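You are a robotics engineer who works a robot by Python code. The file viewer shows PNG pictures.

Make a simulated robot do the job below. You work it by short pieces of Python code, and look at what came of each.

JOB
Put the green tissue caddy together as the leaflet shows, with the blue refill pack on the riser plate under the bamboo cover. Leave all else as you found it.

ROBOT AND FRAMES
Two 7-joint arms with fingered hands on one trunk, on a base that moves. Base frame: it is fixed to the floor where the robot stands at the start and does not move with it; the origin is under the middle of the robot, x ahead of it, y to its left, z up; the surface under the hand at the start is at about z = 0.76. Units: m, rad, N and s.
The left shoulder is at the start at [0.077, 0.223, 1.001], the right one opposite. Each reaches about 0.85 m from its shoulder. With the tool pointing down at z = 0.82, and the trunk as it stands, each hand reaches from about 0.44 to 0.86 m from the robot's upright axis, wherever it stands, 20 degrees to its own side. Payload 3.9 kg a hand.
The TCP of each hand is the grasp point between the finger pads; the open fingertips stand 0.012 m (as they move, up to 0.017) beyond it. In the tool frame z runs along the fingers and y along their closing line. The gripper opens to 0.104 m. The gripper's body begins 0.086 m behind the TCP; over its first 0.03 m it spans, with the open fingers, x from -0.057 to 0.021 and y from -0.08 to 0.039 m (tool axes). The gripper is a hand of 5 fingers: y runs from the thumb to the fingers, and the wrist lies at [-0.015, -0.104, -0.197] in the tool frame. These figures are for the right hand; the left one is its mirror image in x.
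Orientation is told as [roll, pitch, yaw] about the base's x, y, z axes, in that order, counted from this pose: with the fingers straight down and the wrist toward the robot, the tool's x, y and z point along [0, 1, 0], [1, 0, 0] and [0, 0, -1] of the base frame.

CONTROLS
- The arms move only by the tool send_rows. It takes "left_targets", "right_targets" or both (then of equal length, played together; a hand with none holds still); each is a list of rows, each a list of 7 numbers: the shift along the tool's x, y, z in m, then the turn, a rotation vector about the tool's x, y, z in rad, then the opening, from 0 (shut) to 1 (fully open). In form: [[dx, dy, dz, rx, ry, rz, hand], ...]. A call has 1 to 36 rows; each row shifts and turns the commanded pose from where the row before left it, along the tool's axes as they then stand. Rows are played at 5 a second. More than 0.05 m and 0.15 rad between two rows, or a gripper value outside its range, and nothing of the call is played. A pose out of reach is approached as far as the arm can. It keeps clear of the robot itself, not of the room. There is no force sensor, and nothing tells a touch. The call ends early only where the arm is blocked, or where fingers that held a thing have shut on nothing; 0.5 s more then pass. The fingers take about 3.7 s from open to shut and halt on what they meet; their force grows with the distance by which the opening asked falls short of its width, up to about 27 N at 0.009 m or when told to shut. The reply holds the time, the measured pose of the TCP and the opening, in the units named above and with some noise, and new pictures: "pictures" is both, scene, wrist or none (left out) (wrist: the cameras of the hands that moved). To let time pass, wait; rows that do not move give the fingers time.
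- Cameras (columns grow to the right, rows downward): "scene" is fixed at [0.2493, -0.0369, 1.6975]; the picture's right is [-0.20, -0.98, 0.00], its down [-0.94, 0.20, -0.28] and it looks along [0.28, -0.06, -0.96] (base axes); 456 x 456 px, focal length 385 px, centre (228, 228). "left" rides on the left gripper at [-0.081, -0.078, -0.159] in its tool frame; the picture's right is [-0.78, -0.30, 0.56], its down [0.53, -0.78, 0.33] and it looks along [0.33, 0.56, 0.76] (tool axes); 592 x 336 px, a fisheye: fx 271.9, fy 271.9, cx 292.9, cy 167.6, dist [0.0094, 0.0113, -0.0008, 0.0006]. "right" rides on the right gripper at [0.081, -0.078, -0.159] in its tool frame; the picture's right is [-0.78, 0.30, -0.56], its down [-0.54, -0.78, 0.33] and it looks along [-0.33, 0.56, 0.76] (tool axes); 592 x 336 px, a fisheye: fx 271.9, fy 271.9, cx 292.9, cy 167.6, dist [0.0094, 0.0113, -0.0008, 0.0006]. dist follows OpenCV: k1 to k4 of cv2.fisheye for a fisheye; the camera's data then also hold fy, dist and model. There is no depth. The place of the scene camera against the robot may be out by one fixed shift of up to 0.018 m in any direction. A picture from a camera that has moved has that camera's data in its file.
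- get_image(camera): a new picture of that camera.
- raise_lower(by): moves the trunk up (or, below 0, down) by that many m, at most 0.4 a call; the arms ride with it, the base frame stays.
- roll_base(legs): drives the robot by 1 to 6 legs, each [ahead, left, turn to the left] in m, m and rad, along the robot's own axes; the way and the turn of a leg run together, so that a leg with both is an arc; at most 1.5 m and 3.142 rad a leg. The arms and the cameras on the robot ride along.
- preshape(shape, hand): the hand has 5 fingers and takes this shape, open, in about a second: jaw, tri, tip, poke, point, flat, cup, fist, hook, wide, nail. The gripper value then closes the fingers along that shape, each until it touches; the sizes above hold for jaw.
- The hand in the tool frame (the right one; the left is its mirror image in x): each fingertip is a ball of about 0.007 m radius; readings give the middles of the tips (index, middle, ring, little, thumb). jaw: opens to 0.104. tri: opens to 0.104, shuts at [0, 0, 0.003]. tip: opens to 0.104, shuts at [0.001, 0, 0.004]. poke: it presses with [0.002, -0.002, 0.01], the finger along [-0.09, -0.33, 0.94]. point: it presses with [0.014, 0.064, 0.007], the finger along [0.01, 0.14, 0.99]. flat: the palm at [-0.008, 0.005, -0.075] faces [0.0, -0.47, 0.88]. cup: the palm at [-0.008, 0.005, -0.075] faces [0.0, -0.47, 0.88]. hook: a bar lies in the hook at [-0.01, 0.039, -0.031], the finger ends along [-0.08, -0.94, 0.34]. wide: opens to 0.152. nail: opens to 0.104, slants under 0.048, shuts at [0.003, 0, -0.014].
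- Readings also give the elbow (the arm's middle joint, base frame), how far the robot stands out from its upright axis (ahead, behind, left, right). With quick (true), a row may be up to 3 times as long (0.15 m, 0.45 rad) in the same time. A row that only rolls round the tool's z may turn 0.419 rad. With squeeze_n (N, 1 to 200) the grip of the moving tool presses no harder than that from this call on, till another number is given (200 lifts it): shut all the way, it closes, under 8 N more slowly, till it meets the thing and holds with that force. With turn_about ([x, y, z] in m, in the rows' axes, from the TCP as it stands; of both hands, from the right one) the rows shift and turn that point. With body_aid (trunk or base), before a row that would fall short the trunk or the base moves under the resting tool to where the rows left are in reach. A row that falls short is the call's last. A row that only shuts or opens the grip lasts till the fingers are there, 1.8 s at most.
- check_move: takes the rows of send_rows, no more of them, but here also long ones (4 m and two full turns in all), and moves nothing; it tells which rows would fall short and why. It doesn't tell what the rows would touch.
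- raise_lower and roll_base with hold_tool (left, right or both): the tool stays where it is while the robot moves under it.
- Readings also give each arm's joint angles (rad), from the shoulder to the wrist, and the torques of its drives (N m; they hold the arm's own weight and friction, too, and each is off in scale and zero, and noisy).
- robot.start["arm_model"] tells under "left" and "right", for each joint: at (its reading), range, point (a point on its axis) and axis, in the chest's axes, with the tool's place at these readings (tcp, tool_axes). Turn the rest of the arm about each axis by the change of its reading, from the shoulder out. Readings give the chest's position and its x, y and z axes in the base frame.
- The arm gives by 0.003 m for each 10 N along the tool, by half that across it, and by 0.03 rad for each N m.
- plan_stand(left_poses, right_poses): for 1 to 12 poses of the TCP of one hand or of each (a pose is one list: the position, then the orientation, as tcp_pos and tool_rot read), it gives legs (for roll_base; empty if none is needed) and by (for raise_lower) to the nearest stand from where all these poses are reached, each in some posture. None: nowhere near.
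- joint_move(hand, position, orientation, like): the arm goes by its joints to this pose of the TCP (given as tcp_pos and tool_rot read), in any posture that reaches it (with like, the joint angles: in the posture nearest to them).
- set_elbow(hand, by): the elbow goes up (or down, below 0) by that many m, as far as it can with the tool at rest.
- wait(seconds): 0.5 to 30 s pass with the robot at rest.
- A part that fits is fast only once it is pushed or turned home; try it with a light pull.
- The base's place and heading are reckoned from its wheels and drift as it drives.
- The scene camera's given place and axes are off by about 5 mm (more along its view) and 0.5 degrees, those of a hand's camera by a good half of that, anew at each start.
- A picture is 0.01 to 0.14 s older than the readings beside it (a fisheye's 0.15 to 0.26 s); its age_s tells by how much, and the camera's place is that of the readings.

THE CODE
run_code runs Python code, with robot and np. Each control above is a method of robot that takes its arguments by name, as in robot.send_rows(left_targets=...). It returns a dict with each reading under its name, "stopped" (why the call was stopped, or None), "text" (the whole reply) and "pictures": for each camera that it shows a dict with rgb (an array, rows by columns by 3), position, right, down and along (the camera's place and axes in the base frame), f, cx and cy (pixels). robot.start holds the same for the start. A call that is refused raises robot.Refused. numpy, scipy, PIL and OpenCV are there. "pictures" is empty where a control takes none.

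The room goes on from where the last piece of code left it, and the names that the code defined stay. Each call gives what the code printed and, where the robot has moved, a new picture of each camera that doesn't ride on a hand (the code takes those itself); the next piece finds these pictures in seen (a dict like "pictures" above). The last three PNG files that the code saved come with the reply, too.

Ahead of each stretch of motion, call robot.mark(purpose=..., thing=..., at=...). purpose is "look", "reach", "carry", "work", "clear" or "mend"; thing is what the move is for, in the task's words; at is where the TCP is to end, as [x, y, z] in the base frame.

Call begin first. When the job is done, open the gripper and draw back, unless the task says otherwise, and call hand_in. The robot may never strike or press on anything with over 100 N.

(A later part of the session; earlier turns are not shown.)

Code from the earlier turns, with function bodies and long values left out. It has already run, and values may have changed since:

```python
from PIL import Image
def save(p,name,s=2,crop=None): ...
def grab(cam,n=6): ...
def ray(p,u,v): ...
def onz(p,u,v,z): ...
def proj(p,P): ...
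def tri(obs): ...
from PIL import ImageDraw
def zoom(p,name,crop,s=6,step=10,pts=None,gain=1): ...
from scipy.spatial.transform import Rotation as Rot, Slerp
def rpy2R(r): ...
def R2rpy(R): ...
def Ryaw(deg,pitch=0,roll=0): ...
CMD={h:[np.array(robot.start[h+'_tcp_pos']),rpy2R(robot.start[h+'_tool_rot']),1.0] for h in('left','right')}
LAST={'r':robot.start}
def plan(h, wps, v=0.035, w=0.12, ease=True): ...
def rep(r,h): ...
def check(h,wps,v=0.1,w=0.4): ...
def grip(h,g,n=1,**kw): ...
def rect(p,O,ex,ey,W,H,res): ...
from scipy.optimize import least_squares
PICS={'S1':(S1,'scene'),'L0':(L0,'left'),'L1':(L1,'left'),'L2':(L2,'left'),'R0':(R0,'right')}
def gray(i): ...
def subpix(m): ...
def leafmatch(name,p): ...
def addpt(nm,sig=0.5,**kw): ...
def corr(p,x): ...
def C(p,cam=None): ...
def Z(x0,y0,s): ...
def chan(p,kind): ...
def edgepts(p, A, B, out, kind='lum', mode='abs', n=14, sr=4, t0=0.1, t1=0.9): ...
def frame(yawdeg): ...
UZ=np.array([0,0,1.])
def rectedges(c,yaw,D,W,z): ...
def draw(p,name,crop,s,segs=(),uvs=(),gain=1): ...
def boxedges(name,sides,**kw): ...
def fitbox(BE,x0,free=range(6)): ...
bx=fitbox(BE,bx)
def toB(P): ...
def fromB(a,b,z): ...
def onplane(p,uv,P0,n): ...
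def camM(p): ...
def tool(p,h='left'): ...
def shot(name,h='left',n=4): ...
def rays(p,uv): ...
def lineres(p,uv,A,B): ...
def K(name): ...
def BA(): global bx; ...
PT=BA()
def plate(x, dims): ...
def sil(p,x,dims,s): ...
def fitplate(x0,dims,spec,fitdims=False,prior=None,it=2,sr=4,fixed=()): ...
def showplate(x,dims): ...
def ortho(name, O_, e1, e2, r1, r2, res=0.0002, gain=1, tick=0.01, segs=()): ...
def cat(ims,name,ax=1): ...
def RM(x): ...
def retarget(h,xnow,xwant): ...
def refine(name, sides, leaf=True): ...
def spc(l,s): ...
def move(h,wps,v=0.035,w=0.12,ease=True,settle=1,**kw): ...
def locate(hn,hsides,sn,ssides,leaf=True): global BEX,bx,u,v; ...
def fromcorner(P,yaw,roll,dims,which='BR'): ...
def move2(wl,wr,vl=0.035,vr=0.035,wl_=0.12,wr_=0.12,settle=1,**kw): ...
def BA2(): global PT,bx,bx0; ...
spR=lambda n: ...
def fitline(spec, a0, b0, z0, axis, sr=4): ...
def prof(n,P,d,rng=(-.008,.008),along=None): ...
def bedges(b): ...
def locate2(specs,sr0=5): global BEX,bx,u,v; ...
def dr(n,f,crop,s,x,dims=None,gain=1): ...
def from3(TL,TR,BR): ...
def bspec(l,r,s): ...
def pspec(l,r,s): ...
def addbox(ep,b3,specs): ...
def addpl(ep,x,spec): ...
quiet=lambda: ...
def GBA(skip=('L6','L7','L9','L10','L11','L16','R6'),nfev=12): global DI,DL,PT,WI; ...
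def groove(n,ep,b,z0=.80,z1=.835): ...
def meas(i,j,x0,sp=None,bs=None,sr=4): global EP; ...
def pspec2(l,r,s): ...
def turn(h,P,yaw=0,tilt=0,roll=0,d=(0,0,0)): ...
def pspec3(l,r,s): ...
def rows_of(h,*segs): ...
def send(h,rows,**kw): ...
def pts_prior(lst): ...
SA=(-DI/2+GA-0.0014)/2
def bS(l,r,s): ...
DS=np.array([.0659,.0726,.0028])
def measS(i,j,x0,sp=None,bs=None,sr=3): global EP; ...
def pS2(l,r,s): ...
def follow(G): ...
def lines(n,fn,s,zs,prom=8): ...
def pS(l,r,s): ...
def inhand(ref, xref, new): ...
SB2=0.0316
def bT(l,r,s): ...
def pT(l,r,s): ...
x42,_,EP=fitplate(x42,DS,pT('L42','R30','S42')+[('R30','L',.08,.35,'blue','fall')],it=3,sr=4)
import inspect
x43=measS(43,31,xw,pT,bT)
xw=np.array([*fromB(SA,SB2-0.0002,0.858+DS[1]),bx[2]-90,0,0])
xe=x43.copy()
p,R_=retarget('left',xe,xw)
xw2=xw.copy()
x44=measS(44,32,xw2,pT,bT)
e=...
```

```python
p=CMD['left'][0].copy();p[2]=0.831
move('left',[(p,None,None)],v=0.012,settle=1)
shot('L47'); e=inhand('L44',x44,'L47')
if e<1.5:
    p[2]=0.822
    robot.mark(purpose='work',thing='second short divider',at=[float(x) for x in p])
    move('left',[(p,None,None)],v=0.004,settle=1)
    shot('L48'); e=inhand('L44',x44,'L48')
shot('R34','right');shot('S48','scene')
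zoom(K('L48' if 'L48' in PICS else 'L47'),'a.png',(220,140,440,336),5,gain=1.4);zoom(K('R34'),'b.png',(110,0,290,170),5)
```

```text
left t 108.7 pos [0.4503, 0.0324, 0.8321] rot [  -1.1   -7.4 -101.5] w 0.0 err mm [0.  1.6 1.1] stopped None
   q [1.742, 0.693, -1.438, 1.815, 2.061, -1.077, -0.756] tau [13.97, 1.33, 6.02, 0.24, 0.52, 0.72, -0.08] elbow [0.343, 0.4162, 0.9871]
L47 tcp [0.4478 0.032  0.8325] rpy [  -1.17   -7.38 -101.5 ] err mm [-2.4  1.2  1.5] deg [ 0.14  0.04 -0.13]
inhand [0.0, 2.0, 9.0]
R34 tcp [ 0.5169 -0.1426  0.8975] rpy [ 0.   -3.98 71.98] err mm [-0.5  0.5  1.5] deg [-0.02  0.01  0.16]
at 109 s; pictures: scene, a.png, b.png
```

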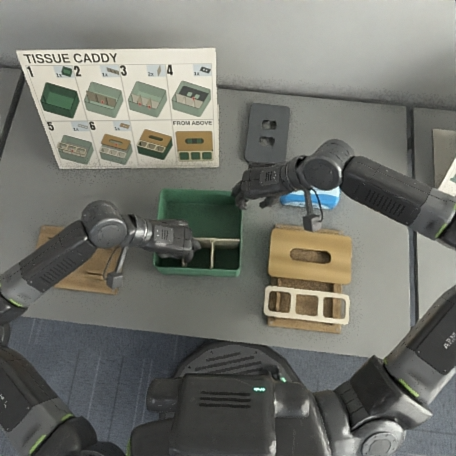

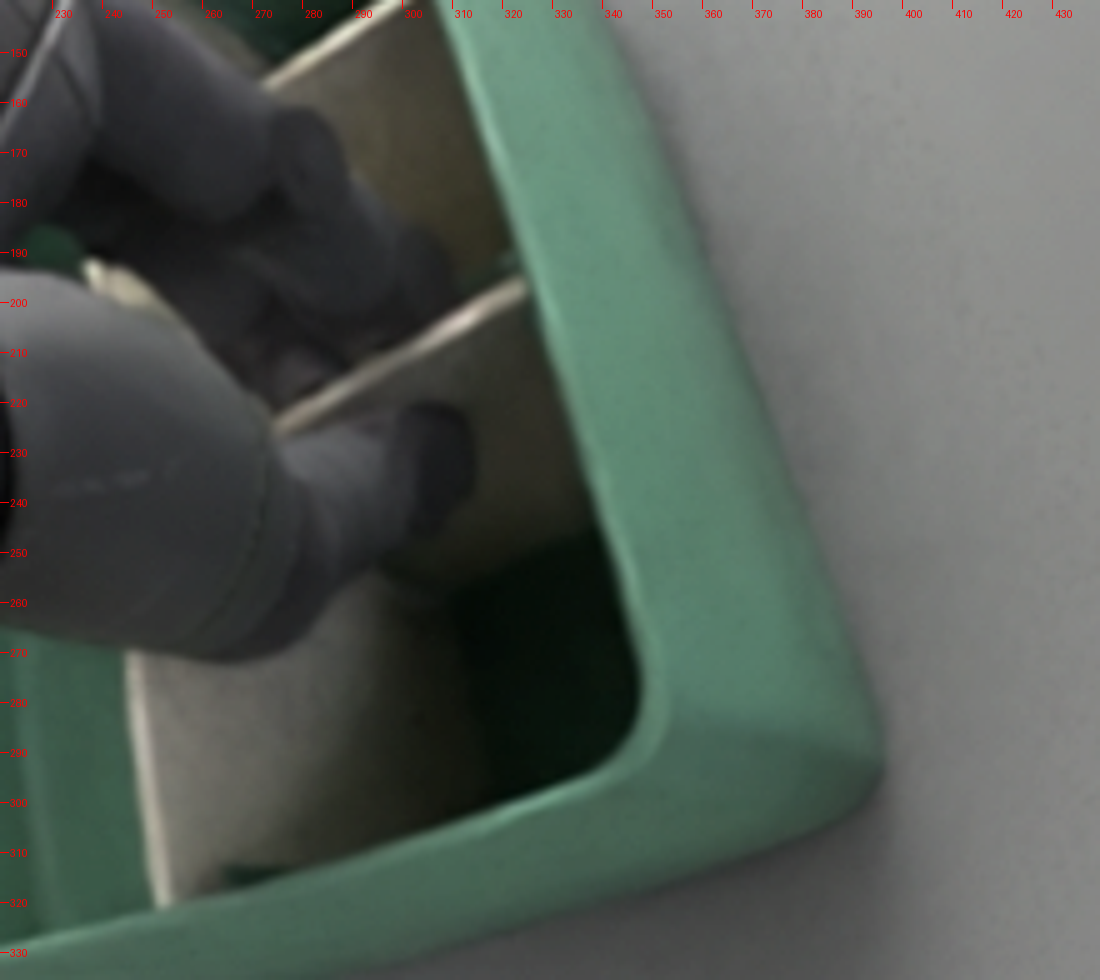

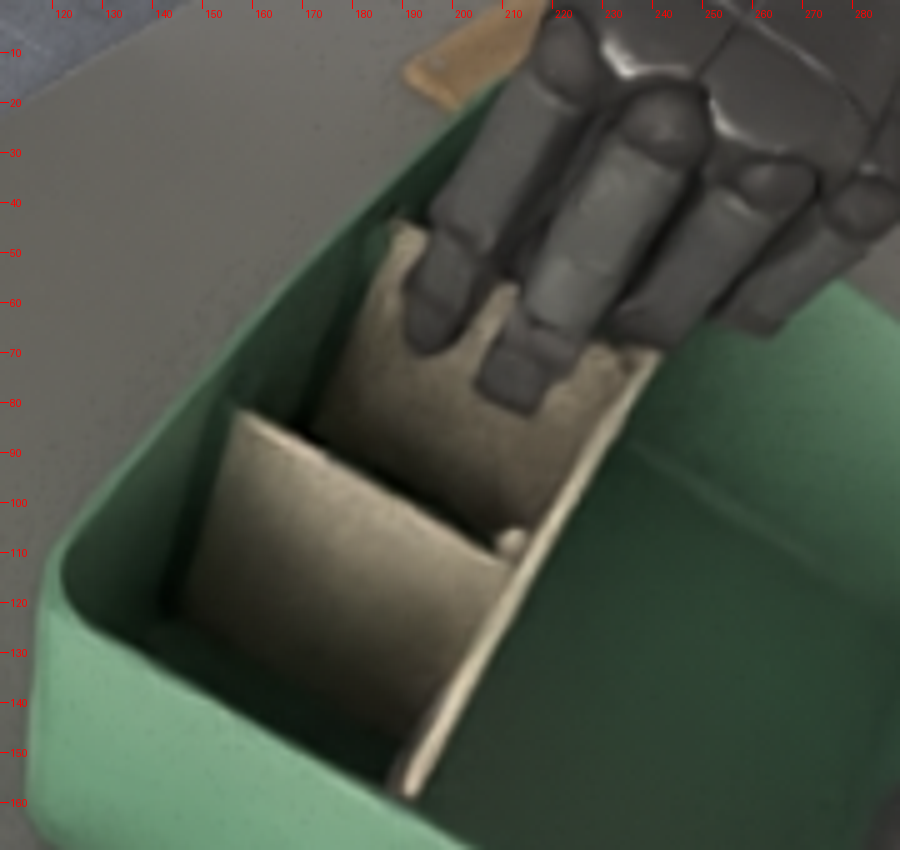

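```python
p=CMD['left'][0].copy();p[2]=0.822
robot.mark(purpose='work',thing='second short divider',at=[float(x) for x in p])
move('left',[(p,None,None)],v=0.004,settle=1)
shot('L48'); e=inhand('L44',x44,'L48')
shot('R35','right');shot('S48','scene')
zoom(K('L48'),'a.png',(220,140,440,336),5,gain=1.4);zoom(K('R35'),'b.png',(110,0,290,170),5)
```

```text
left t 109.8 pos [0.4496, 0.0319, 0.8271] rot [  -1.    -7.6 -101.3] w 0.0 err mm [-0.7  1.1  5.1] stopped None
   q [1.728, 0.693, -1.438, 1.815, 2.053, -1.07, -0.763] tau [11.41, 0.43, 3.32, 0.04, -0.13, 0.15, -0.21] elbow [0.3398, 0.4172, 0.979]
L48 tcp [0.4488 0.031  0.8279] rpy [  -0.98   -7.52 -101.39] err mm [-1.4  0.2  5.9] deg [-0.04 -0.12  0.01]
inhand [0.4, 9.0, 9.0]
R35 tcp [ 0.5166 -0.1424  0.8975] rpy [ 0.   -3.97 71.99] err mm [-0.9  0.7  1.5] deg [-0.03  0.01  0.17]
at 110 s; pictures: scene, a.png, b.png
```

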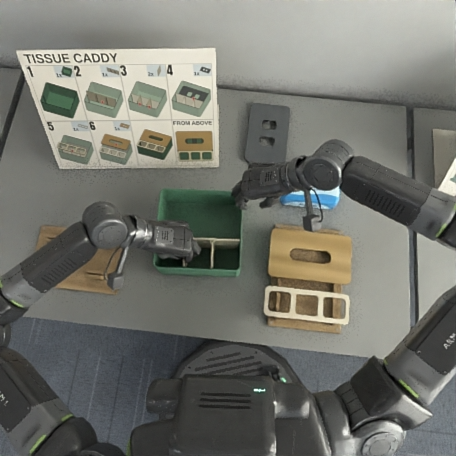

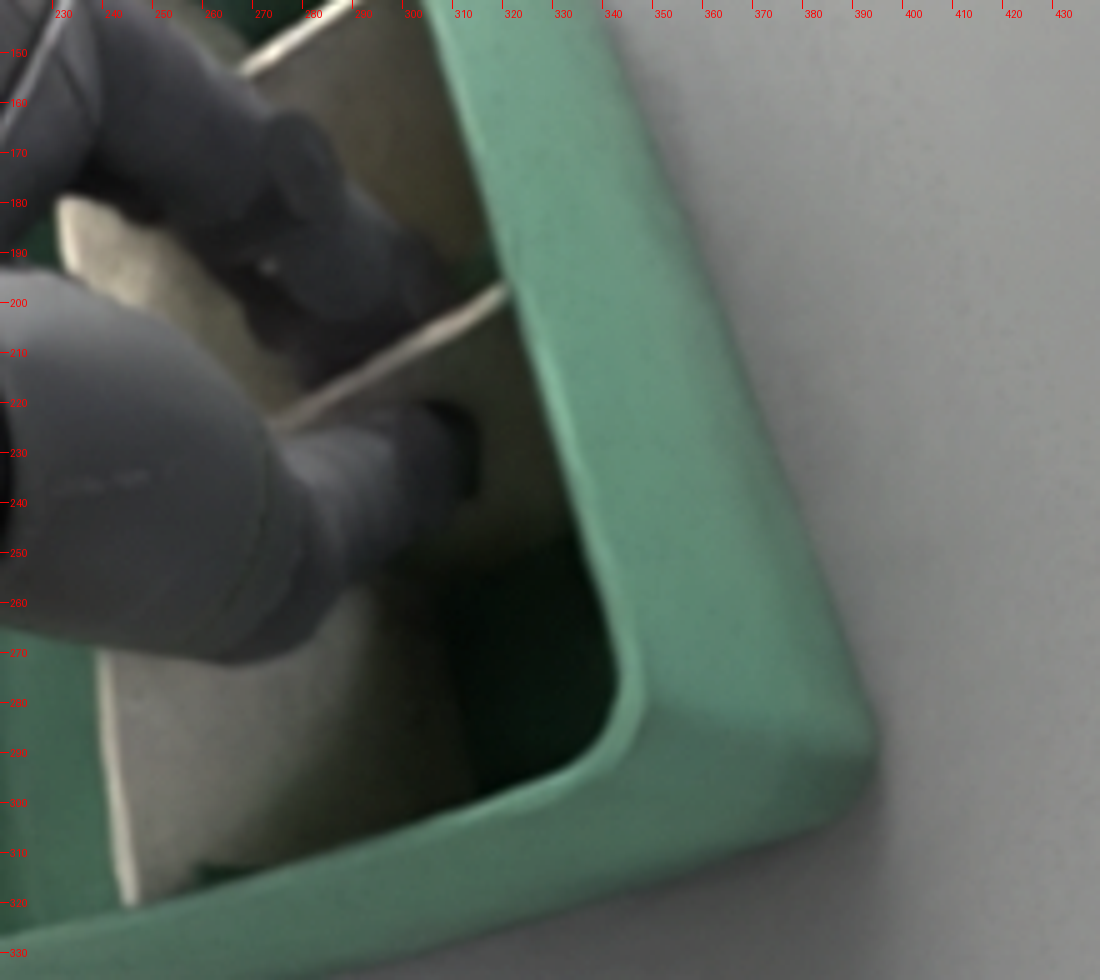

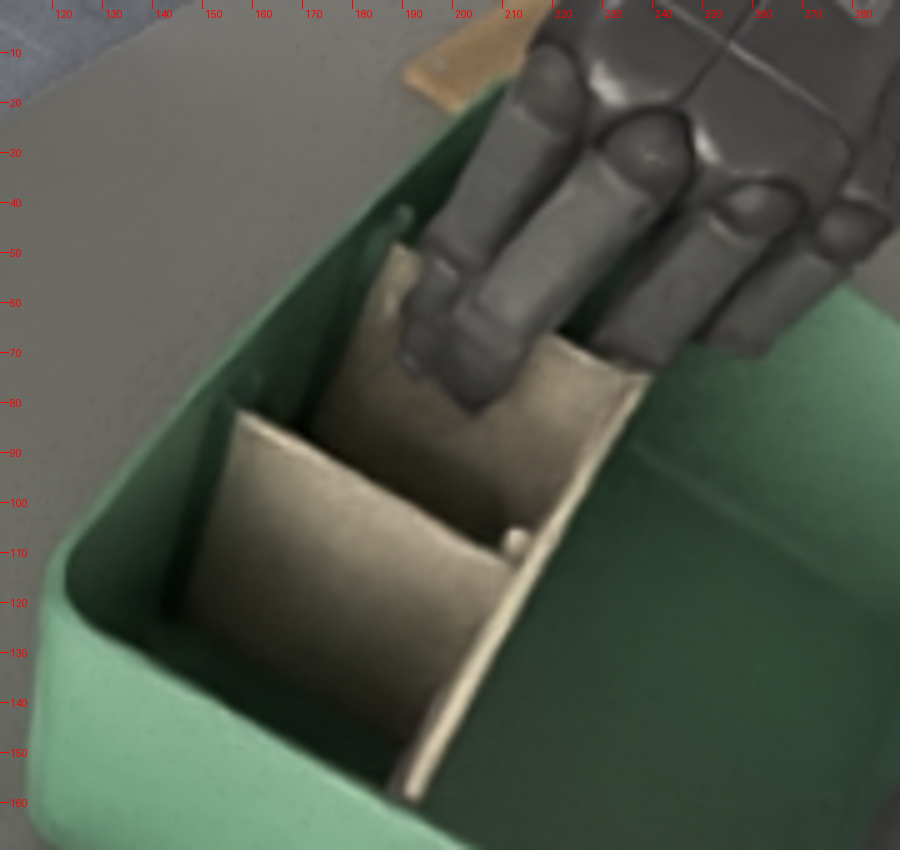

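```python
print(list(PICS))
zoom(K('S0'),'a.png',(230,90,370,230),7)
zoom(K('S0'),'b.png',(10,40,230,180),6)
ims=[K(n)['rgb'] for n in ['R0','R1','R2','R7']]
Image.fromarray(np.vstack([np.hstack(ims[:2]),np.hstack(ims[2:])])).save('c.png')
```

```text
['S1', 'L0', 'L1', 'L2', 'R0', 'L3', 'L4', 'L5', 'S5', 'S0', 'L6', 'S6', 'L7', 'S7', 'L8', 'S8', 'L9', 'S9', 'L10', 'S10', 'L11', 'S11', 'R1', 'R2', 'L12', 'S12', 'R3', 'L13', 'L14', 'R4', 'L15', 'R5', 'S15', 'L16', 'R6', 'S16', 'L17', 'R7', 'S17', 'L18', 'R8', 'S18', 'L19', 'R9', 'S19', 'L20', 'R10', 'S20', 'L21', 'R11', 'S21', 'L22', 'R12', 'S22', 'L23', 'R13', 'S23', 'L24', 'R14', 'S24', 'L25', 'R15', 'S25', 'L26', 'R16', 'S26', 'L27', 'R17', 'S27', 'L28', 'R18', 'S28', 'L29', 'L30', 'L31', 'R19', 'S31', 'L32', 'R20', 'S32', 'L33', 'R21', 'S33', 'L34', 'R22', 'S34', 'L35', 'R23', 'S35', 'L36', 'R24', 'S36', 'L37', 'R25', 'S37', 'L38', 'R26', 'S38', 'L39', 'R27', 'L40', 'R28', 'S40', 'L41', 'R29', 'S41', 'L42', 'R30', 'S42', 'L43', 'R31', 'S43', 'L44', 'R32', 'S44', 'L45', 'L46', 'R33', 'L47', 'R34', 'S48', 'L48', 'R35']
at 110 s; pictures: a.png, b.png, c.png
```

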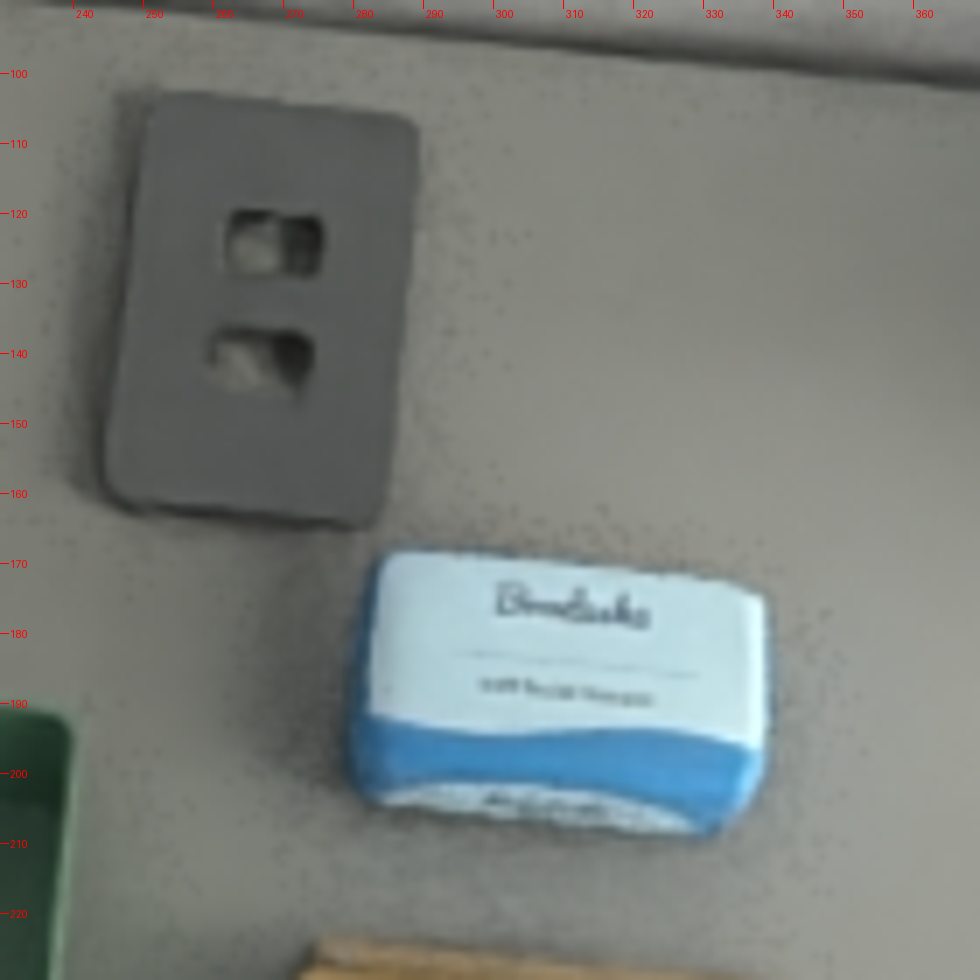

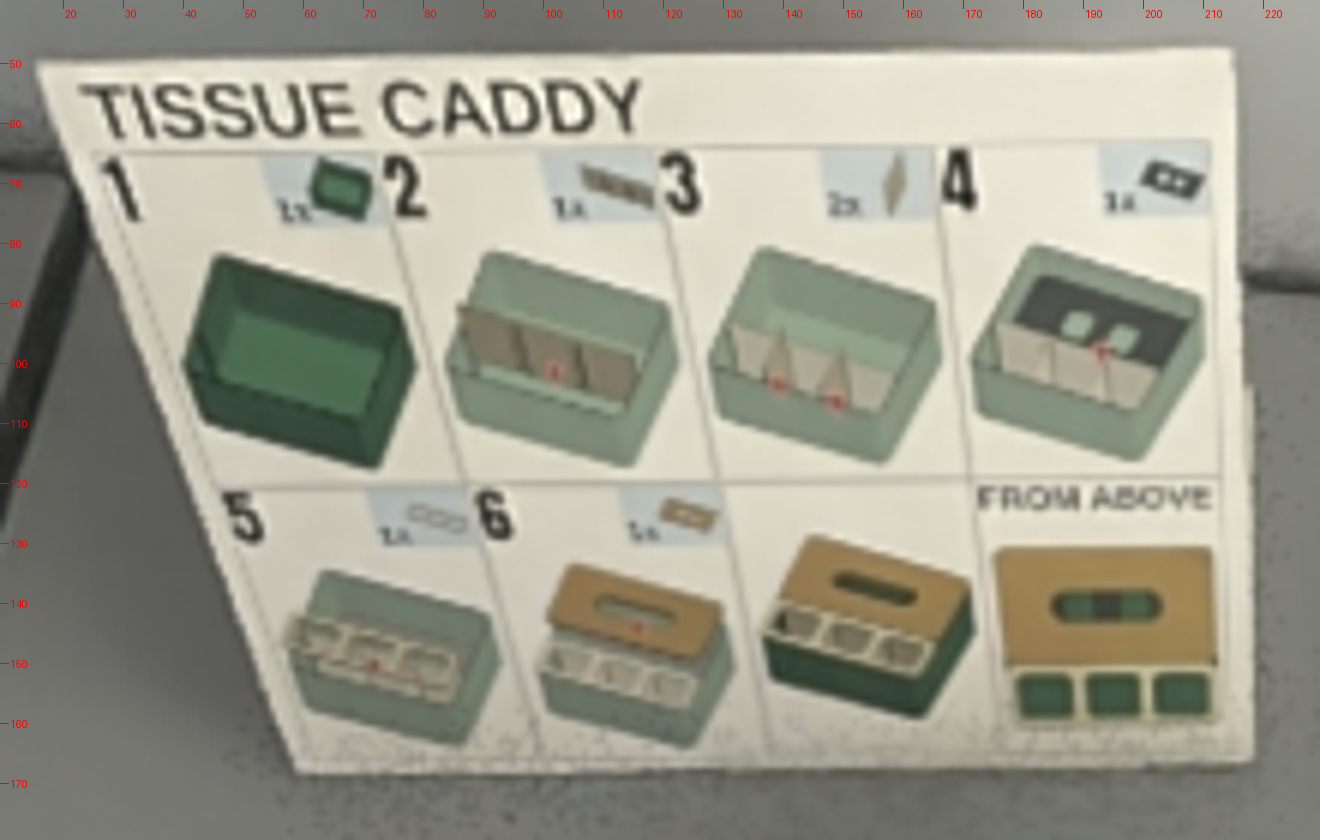

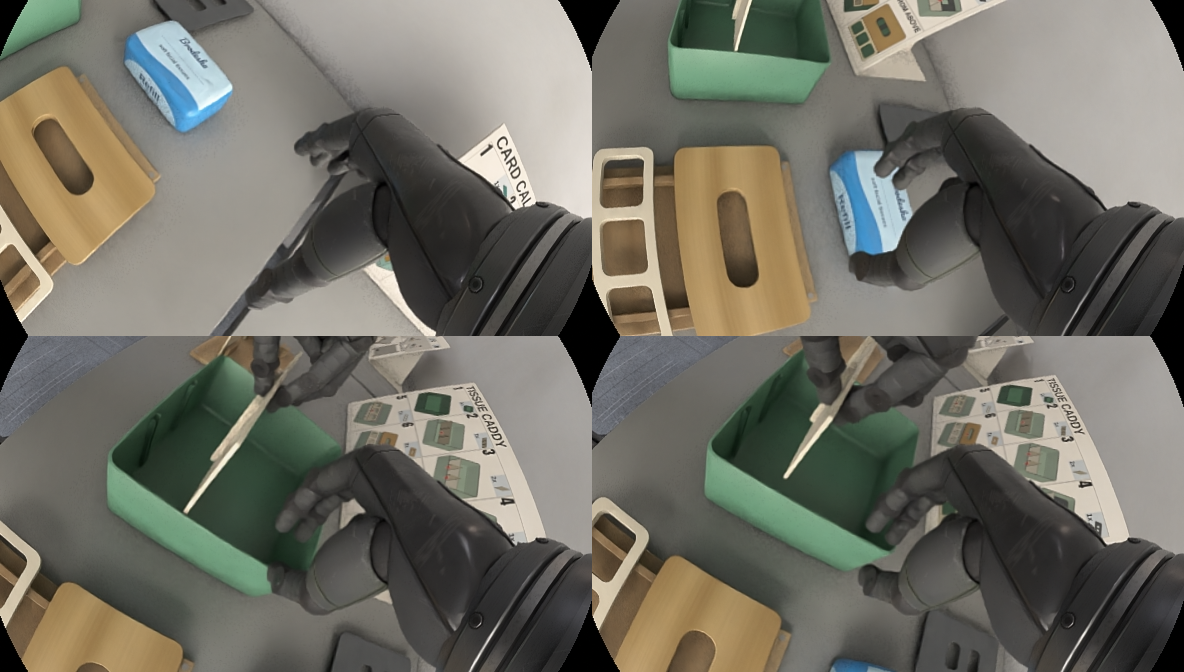

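```python
c=np.array([0.72,-0.26,0.78])
tiles=[]
names=['L0','L1','L4','L5','L6','L12','L14','L15','L17','L24','L28','L29','L30','L31','L41','L42','R0','R1','R2','R7','R18','R19','R35','R12']
for n in names:
    p=K(n);q=proj(p,c);x,y=int(q[0]),int(q[1])
    im=Image.fromarray(np.clip(p['rgb']*1.5,0,255).astype(np.uint8)).crop((x-65,y-65,x+65,y+65)).resize((260,260),Image.BICUBIC)
    ImageDraw.Draw(im).text((3,3),n+' %d,%d'%(x,y),fill='yellow');tiles.append(np.array(im))
Image.fromarray(np.vstack([np.hstack(tiles[i*6:i*6+6]) for i in range(4)])).save('a.png')
```

```text
at 110 s; pictures: a.png
```

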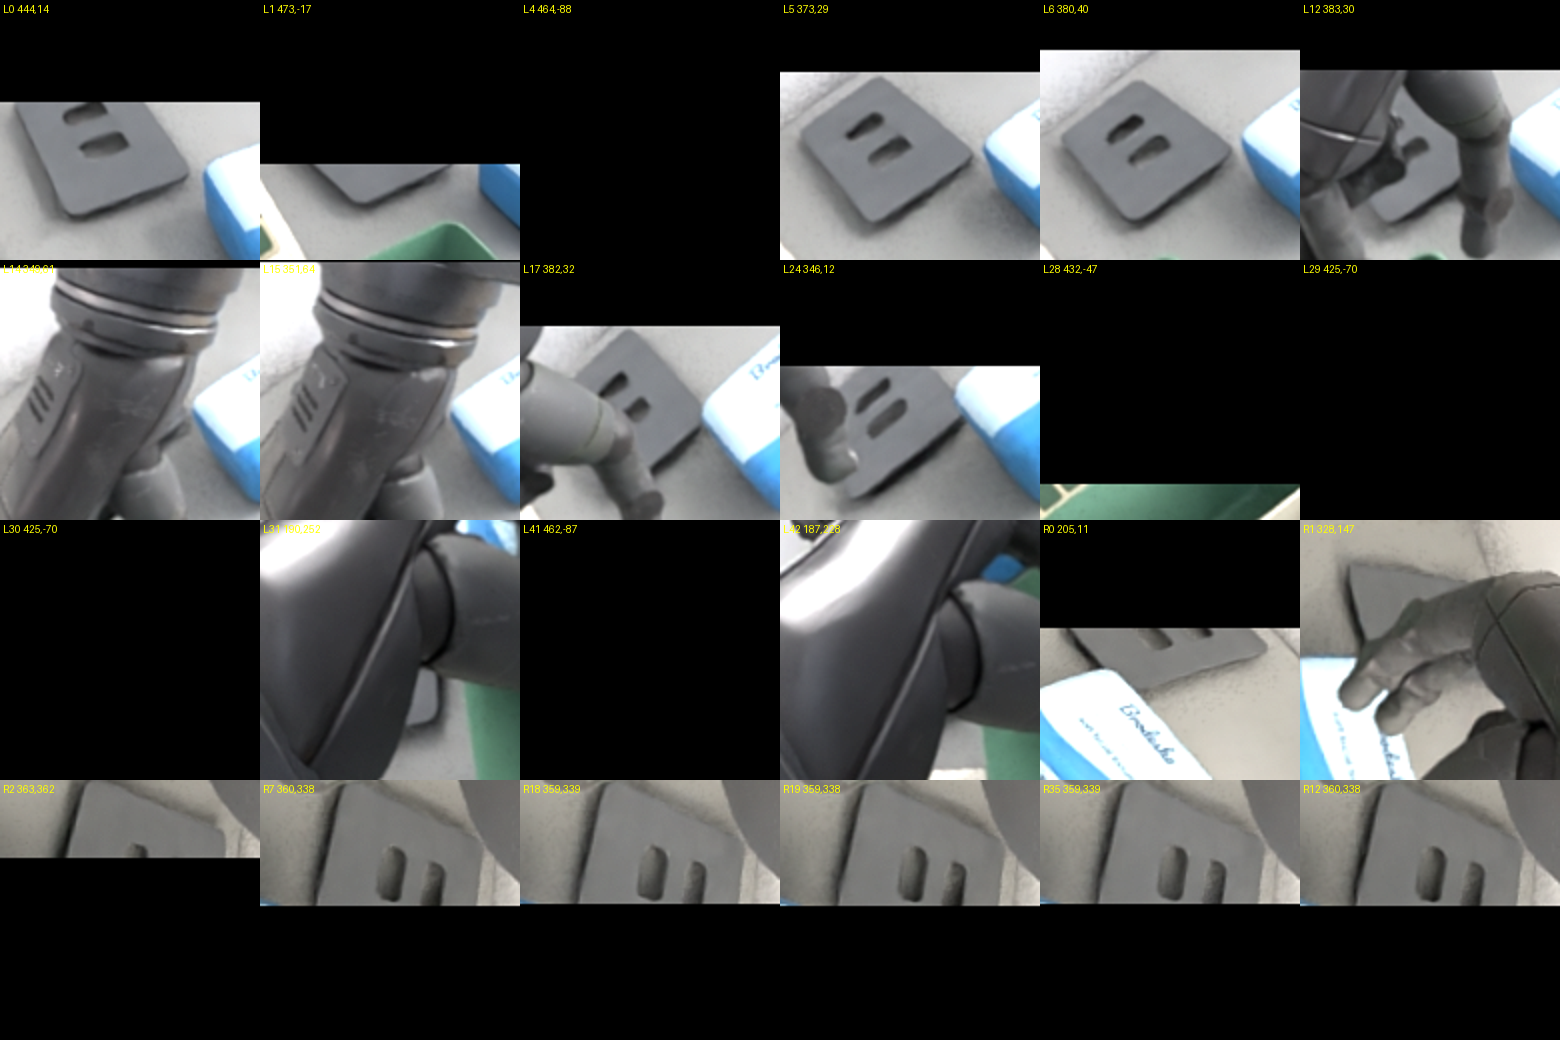

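```python
for px in [(250,103),(290,106),(284,165),(244,162),(268,124),(266,141)]: print(onz(K('S0'),*px,0.78).round(4))
cR=np.array([0.7165,-0.2465,0.78])
cR=(onz(K('S0'),268.3,124,0.78)+onz(K('S0'),266.3,141,0.78))/2
eu,ev=frame(-17.5)
ims=[ortho(n,cR,-ev,eu,(-.07,.07),(-.11,.11),res=0.0004,gain=1.8,tick=0.02) for n in ['S0','L0','L5','L6','R0','R1','R35','L24']]
Image.fromarray(np.vstack([np.hstack(ims[:4]),np.hstack(ims[4:])])).save('a.png');print(cR)
```

```text
[ 0.8481 -0.2141  0.78  ]
[ 0.817  -0.3196  0.78  ]
[ 0.6477 -0.2609  0.78  ]
[ 0.6769 -0.1603  0.78  ]
[ 0.7744 -0.2477  0.78  ]
[ 0.7254 -0.2307  0.78  ]
[ 0.74973061 -0.24000028  0.78      ]
at 110 s; pictures: a.png
```

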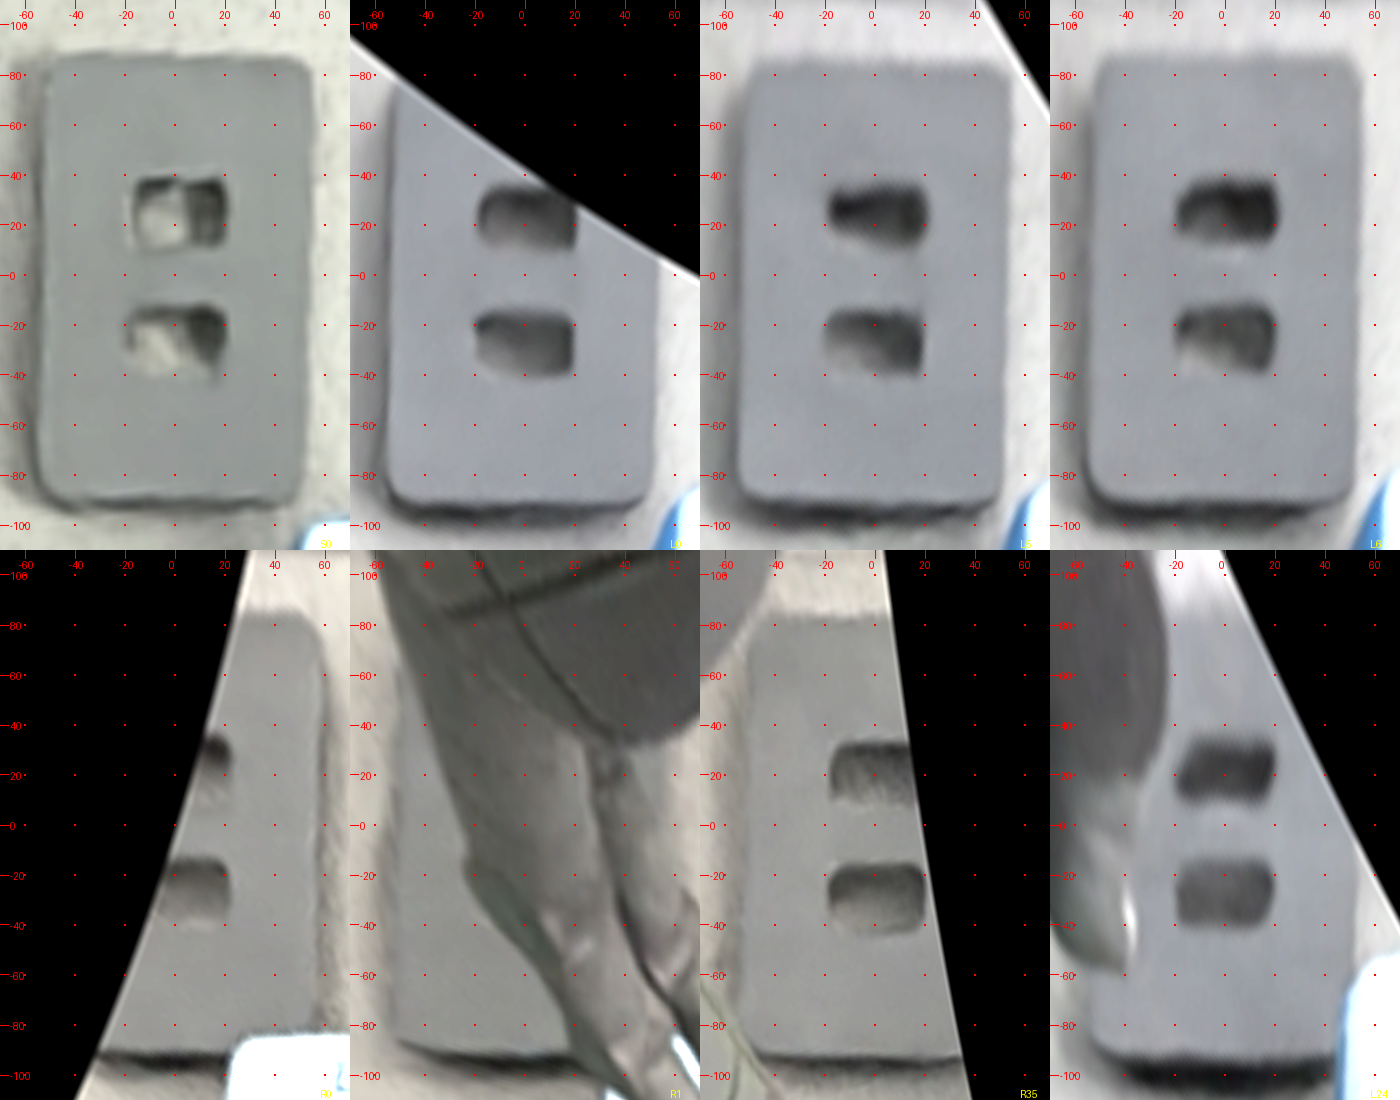

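```python
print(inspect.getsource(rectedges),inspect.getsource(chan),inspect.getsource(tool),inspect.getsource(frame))
r=LAST['r']
def tipsT(h,r=None):
    r=r or LAST['r'];R_=rpy2R(np.array(r[h+'_tool_rot']));T=r[h+'_fingertips'];return T,R_
print(tipsT('right'),tipsT('left'))
print(r['text'])
P=np.array([PT[k] for k in PT]);print(len(P),P.min(0),P.max(0),list(PT)[:5],list(PT)[-12:])
```

```text
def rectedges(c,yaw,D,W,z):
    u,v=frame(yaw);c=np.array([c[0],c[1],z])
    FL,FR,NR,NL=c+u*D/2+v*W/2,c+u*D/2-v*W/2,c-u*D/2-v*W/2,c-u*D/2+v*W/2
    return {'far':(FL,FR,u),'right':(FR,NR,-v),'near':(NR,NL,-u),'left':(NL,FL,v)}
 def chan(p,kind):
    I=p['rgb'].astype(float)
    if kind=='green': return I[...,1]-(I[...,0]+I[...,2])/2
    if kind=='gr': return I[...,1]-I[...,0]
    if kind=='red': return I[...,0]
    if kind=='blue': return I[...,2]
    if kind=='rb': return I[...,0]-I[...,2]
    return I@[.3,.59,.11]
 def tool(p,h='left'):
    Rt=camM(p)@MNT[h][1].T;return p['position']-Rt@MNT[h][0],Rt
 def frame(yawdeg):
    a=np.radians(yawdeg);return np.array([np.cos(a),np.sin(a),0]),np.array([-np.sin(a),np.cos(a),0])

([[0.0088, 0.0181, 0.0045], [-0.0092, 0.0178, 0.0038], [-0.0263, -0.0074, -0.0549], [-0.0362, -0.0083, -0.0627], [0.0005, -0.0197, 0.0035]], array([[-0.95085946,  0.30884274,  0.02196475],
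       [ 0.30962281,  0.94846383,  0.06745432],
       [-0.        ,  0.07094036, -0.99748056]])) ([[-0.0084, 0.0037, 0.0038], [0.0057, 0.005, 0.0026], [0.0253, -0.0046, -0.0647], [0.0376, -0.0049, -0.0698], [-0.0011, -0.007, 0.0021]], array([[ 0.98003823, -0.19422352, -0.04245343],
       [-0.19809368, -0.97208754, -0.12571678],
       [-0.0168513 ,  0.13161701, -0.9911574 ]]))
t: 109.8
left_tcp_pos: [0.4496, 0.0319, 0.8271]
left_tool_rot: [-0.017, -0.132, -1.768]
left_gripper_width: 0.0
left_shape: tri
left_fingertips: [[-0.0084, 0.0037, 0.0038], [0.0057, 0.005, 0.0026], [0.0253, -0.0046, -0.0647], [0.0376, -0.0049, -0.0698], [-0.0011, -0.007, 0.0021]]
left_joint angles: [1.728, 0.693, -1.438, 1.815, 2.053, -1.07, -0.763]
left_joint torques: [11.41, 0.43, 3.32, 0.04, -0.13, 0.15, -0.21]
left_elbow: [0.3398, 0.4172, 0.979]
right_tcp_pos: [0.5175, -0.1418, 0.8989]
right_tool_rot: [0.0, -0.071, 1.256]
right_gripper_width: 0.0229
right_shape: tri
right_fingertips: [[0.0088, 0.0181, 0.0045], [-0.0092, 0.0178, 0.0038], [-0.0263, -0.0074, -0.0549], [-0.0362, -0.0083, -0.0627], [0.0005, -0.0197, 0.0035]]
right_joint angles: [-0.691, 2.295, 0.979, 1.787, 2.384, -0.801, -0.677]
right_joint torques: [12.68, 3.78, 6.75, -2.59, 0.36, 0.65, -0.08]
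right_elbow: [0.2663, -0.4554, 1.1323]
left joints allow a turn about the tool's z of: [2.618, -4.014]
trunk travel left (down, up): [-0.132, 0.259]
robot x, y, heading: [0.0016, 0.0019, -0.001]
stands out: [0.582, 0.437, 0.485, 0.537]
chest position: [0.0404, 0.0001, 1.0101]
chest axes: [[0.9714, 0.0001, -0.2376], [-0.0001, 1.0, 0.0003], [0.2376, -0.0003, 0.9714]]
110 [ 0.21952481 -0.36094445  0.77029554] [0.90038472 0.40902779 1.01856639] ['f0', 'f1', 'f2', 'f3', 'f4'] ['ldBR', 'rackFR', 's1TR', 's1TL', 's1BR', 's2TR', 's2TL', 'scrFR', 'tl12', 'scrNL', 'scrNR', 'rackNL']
at 110 s; pictures: none, as the robot has not moved
```

```python
def riserE(x,d):
    # x: centre(top) xyz, yaw (long axis), pitch, roll ; d: L,W,hole offset, hole len (along), hole width
    M=Rot.from_euler('ZYX',x[3:6],degrees=True).as_matrix();E={}
    for pre,c,D_,W_ in(('',0,d[0],d[1]),('f',d[2],d[3],d[4]),('n',-d[2],d[3],d[4])):
        for k,(A,B,o) in rectedges([c,0],0,D_,W_,0).items(): E[pre+'_'+k if pre else k]=(x[:3]+M@A,x[:3]+M@B,M@o)
    return E
def fitgen(fun,x0,d0,spec,wx,wd,it=3,sr=4,n=10):
    global EP
    x=np.array(x0,float);d=np.array(d0,float);sc=np.r_[[.001]*3,[.5]*3,[.001]*len(d)];z0=np.r_[x,d]
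    for k in range(it):
        E=fun(x,d)
        EP=[(nm,s,edgepts(K(nm),*E[s],kind=kd,mode=md,t0=a,t1=b,sr=sr if k==0 else 2,n=n)) for nm,s,a,b,kd,md in spec]
        Q={nm:K(nm) for nm,_,_ in EP}
        def f(y):
            z=z0+y*sc;E=fun(z[:6],z[6:])
            return np.concatenate([lineres(Q[nm],uv,*E[s][:2])/.5 for nm,s,uv in EP if len(uv)]+[y*np.r_[wx,wd]])
        S_=least_squares(f,(np.r_[x,d]-z0)/sc,loss='soft_l1',f_scale=1.5);z=z0+S_.x*sc;x,d=z[:6],z[6:]
    E=fun(x,d)
    print('pose',x.round(4),'dims',d.round(4),'sd',(np.sqrt(np.diag(np.linalg.pinv(S_.jac.T@S_.jac)))*sc).round(4))
    print([(nm,s,len(uv),round(float(np.median(lineres(Q[nm],uv,*E[s][:2]))),2)) for nm,s,uv in EP if len(uv)])
    return x,d
sp=[]
for n in ['S0','L5','L6']: sp+=[(n,'far',.15,.85,'lum','rise'),(n,'right',.1,.9,'lum','rise'),(n,'f_far',.2,.8,'lum','rise'),(n,'n_far',.2,.8,'lum','rise'),(n,'f_right',.25,.75,'lum','rise'),(n,'n_right',.25,.75,'lum','rise')]
for n in ['L5','L6','L0']: sp+=[(n,'f_near',.2,.6,'lum','rise'),(n,'n_near',.2,.6,'lum','rise'),(n,'f_left',.4,.75,'lum','rise'),(n,'n_left',.5,.75,'lum','rise')]
sp+=[('R35','far',.2,.45,'lum','rise'),('R35','n_far',.2,.8,'lum','rise'),('R35','f_far',.2,.6,'lum','rise'),('R35','n_left',.4,.8,'lum','rise'),('R35','f_left',.4,.8,'lum','rise'),('R0','right',.1,.8,'lum','rise'),('R0','n_far',.45,.85,'lum','rise'),('S0','left',.1,.8,'lum','fall'),('S0','near',.15,.85,'lum','fall')]
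xR,dR_=fitgen(riserE,[*cR,-18.5,0,0],[.177,.106,.0255,.027,.04],sp,[.01]*4+[100,100],[.01]*5)
eu,ev=frame(xR[3])
ims=[ortho(n,xR[:3],-ev,eu,(-.07,.07),(-.11,.11),res=0.0004,gain=1.8,tick=0.02) for n in ['S0','L0','L5','L6','R0','R1','R35','L24']]
Image.fromarray(np.vstack([np.hstack(ims[:4]),np.hstack(ims[4:])])).save('a.png')
F=np.array([PT[k] for k in PT if k[0]=='f' and k[1:].isdigit()]);m=np.median(F,0)
for _ in range(3):
    nL=np.linalg.svd(F-m)[2][2];e=abs((F-m)@nL);F=F[e<max(0.003,np.percentile(e,80))];m=F.mean(0)
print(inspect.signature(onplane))
def hit(p,px,O,n): d=ray(p,*px);return p['position']+d*((O-p['position'])@n)/(d@n)
LEAF=[hit(K('S0'),px,m,nL) for px in [(214.5,47.5),(218,166),(59,168),(16,50)]];print(np.round(LEAF,3))
print('wall', onz(K('S0'),280,93,0.765),onz(K('S0'),360,100,0.765))
```

```text
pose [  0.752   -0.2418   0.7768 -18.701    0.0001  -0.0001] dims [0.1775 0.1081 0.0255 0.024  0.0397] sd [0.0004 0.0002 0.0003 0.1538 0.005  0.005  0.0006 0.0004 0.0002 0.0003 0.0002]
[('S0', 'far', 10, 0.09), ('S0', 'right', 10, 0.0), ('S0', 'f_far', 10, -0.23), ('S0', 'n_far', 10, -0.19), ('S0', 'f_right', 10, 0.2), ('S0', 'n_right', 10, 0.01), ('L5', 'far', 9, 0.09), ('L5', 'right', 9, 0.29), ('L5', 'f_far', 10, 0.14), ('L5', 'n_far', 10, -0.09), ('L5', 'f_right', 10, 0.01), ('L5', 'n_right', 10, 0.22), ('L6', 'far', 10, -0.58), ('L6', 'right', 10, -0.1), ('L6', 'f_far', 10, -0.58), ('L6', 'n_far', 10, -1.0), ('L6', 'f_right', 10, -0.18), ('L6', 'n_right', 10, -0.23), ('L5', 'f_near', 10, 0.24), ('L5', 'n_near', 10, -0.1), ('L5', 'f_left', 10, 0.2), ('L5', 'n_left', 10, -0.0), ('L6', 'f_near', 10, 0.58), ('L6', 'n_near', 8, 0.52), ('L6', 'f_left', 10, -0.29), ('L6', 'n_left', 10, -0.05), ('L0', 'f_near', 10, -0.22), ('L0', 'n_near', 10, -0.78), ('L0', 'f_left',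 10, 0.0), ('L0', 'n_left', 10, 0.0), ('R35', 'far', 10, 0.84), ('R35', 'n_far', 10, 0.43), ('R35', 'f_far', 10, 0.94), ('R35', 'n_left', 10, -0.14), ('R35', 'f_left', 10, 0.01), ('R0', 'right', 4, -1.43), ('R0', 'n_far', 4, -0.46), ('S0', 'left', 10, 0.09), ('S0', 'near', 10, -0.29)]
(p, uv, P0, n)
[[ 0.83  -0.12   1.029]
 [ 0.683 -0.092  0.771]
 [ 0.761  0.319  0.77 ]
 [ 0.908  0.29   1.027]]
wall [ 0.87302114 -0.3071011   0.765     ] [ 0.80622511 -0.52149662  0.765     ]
at 110 s; pictures: a.png
```

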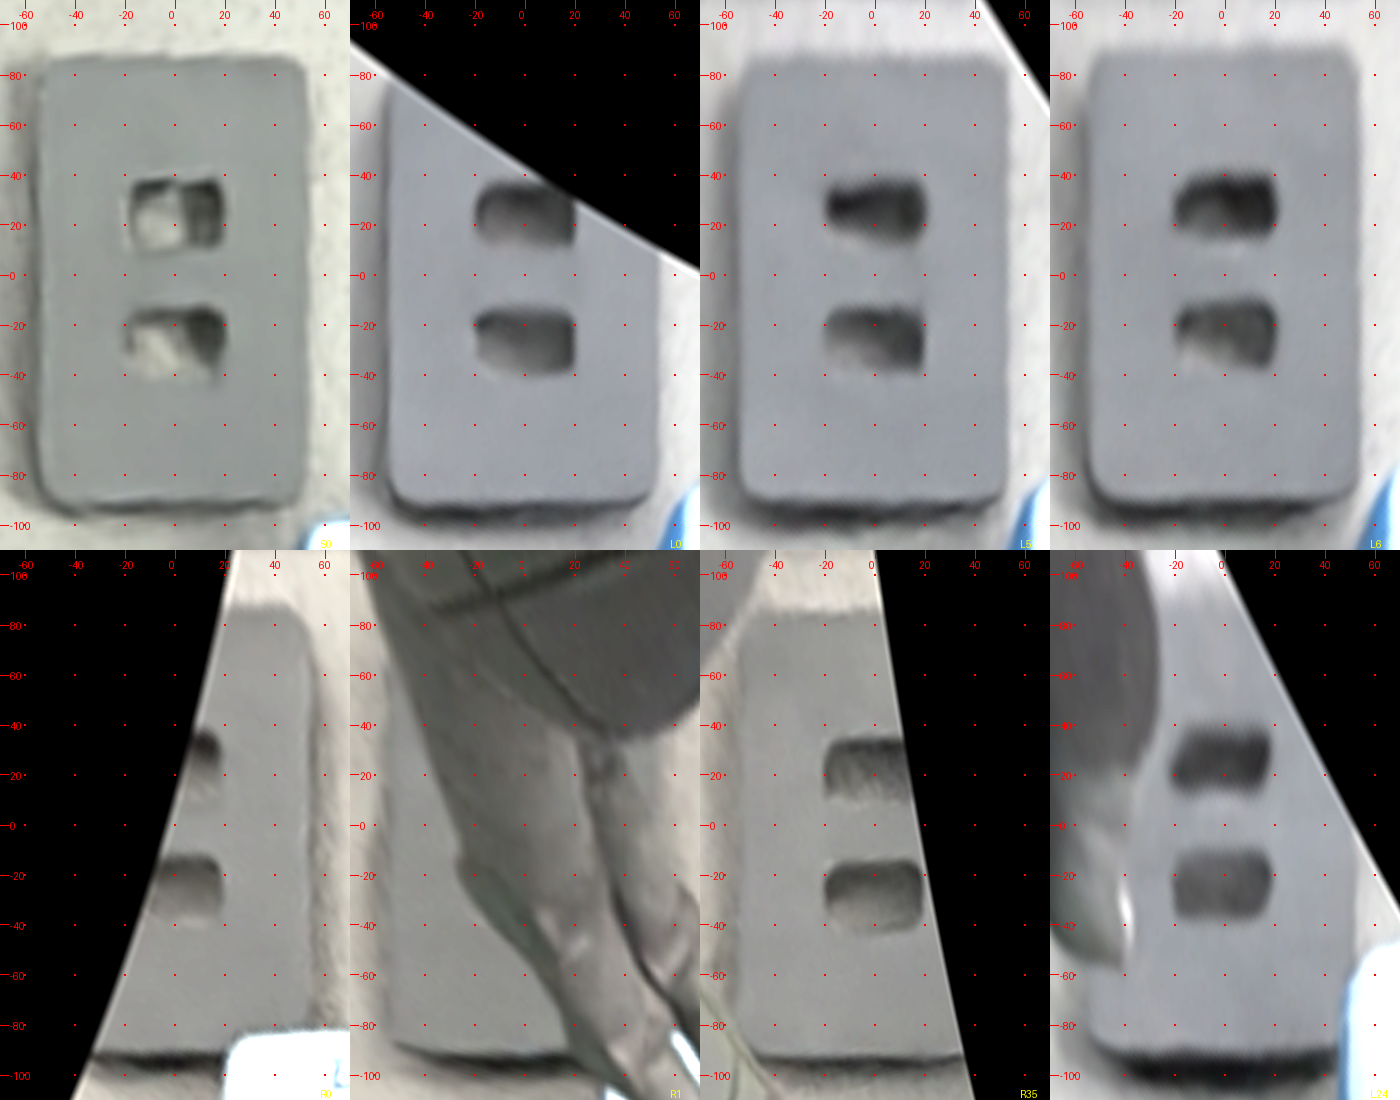

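```python
def tiles(c,names,rad=80,sz=320,gain=1.0,f='a.png',nc=4):
    T=[]
    for n in names:
        p=K(n);q=proj(p,np.array(c));x,y=int(q[0]),int(q[1])
        im=Image.fromarray(np.clip(p['rgb']*gain,0,255).astype(np.uint8)).crop((x-rad,y-rad,x+rad,y+rad)).resize((sz,sz),Image.BICUBIC)
        ImageDraw.Draw(im).text((3,3),n+' %d,%d'%(x,y),fill='yellow');T.append(np.array(im))
    while len(T)%nc: T.append(T[0]*0)
    Image.fromarray(np.vstack([np.hstack(T[i:i+nc]) for i in range(0,len(T),nc)])).save(f)
cP=onz(K('S0'),310.5,187,0.821);print(cP)
eu,ev=frame(-17.5)
ims=[ortho(n,cP,-ev,eu,(-.1,.1),(-.07,.07),res=0.0004,gain=1.0,tick=0.02) for n in ['S0','L0','L5','L6','R0','R1']]
Image.fromarray(np.vstack([np.hstack(ims[:3]),np.hstack(ims[3:])])).save('a.png')
tiles([0.36,-0.23,0.79],['L0','L5','L6','L12','L14','L17','L24','L31','L42','R0','R1','R35'],rad=100,sz=380,f='b.png')
```

```text
[ 0.55911737 -0.29994912  0.821     ]
at 110 s; pictures: a.png, b.png
```

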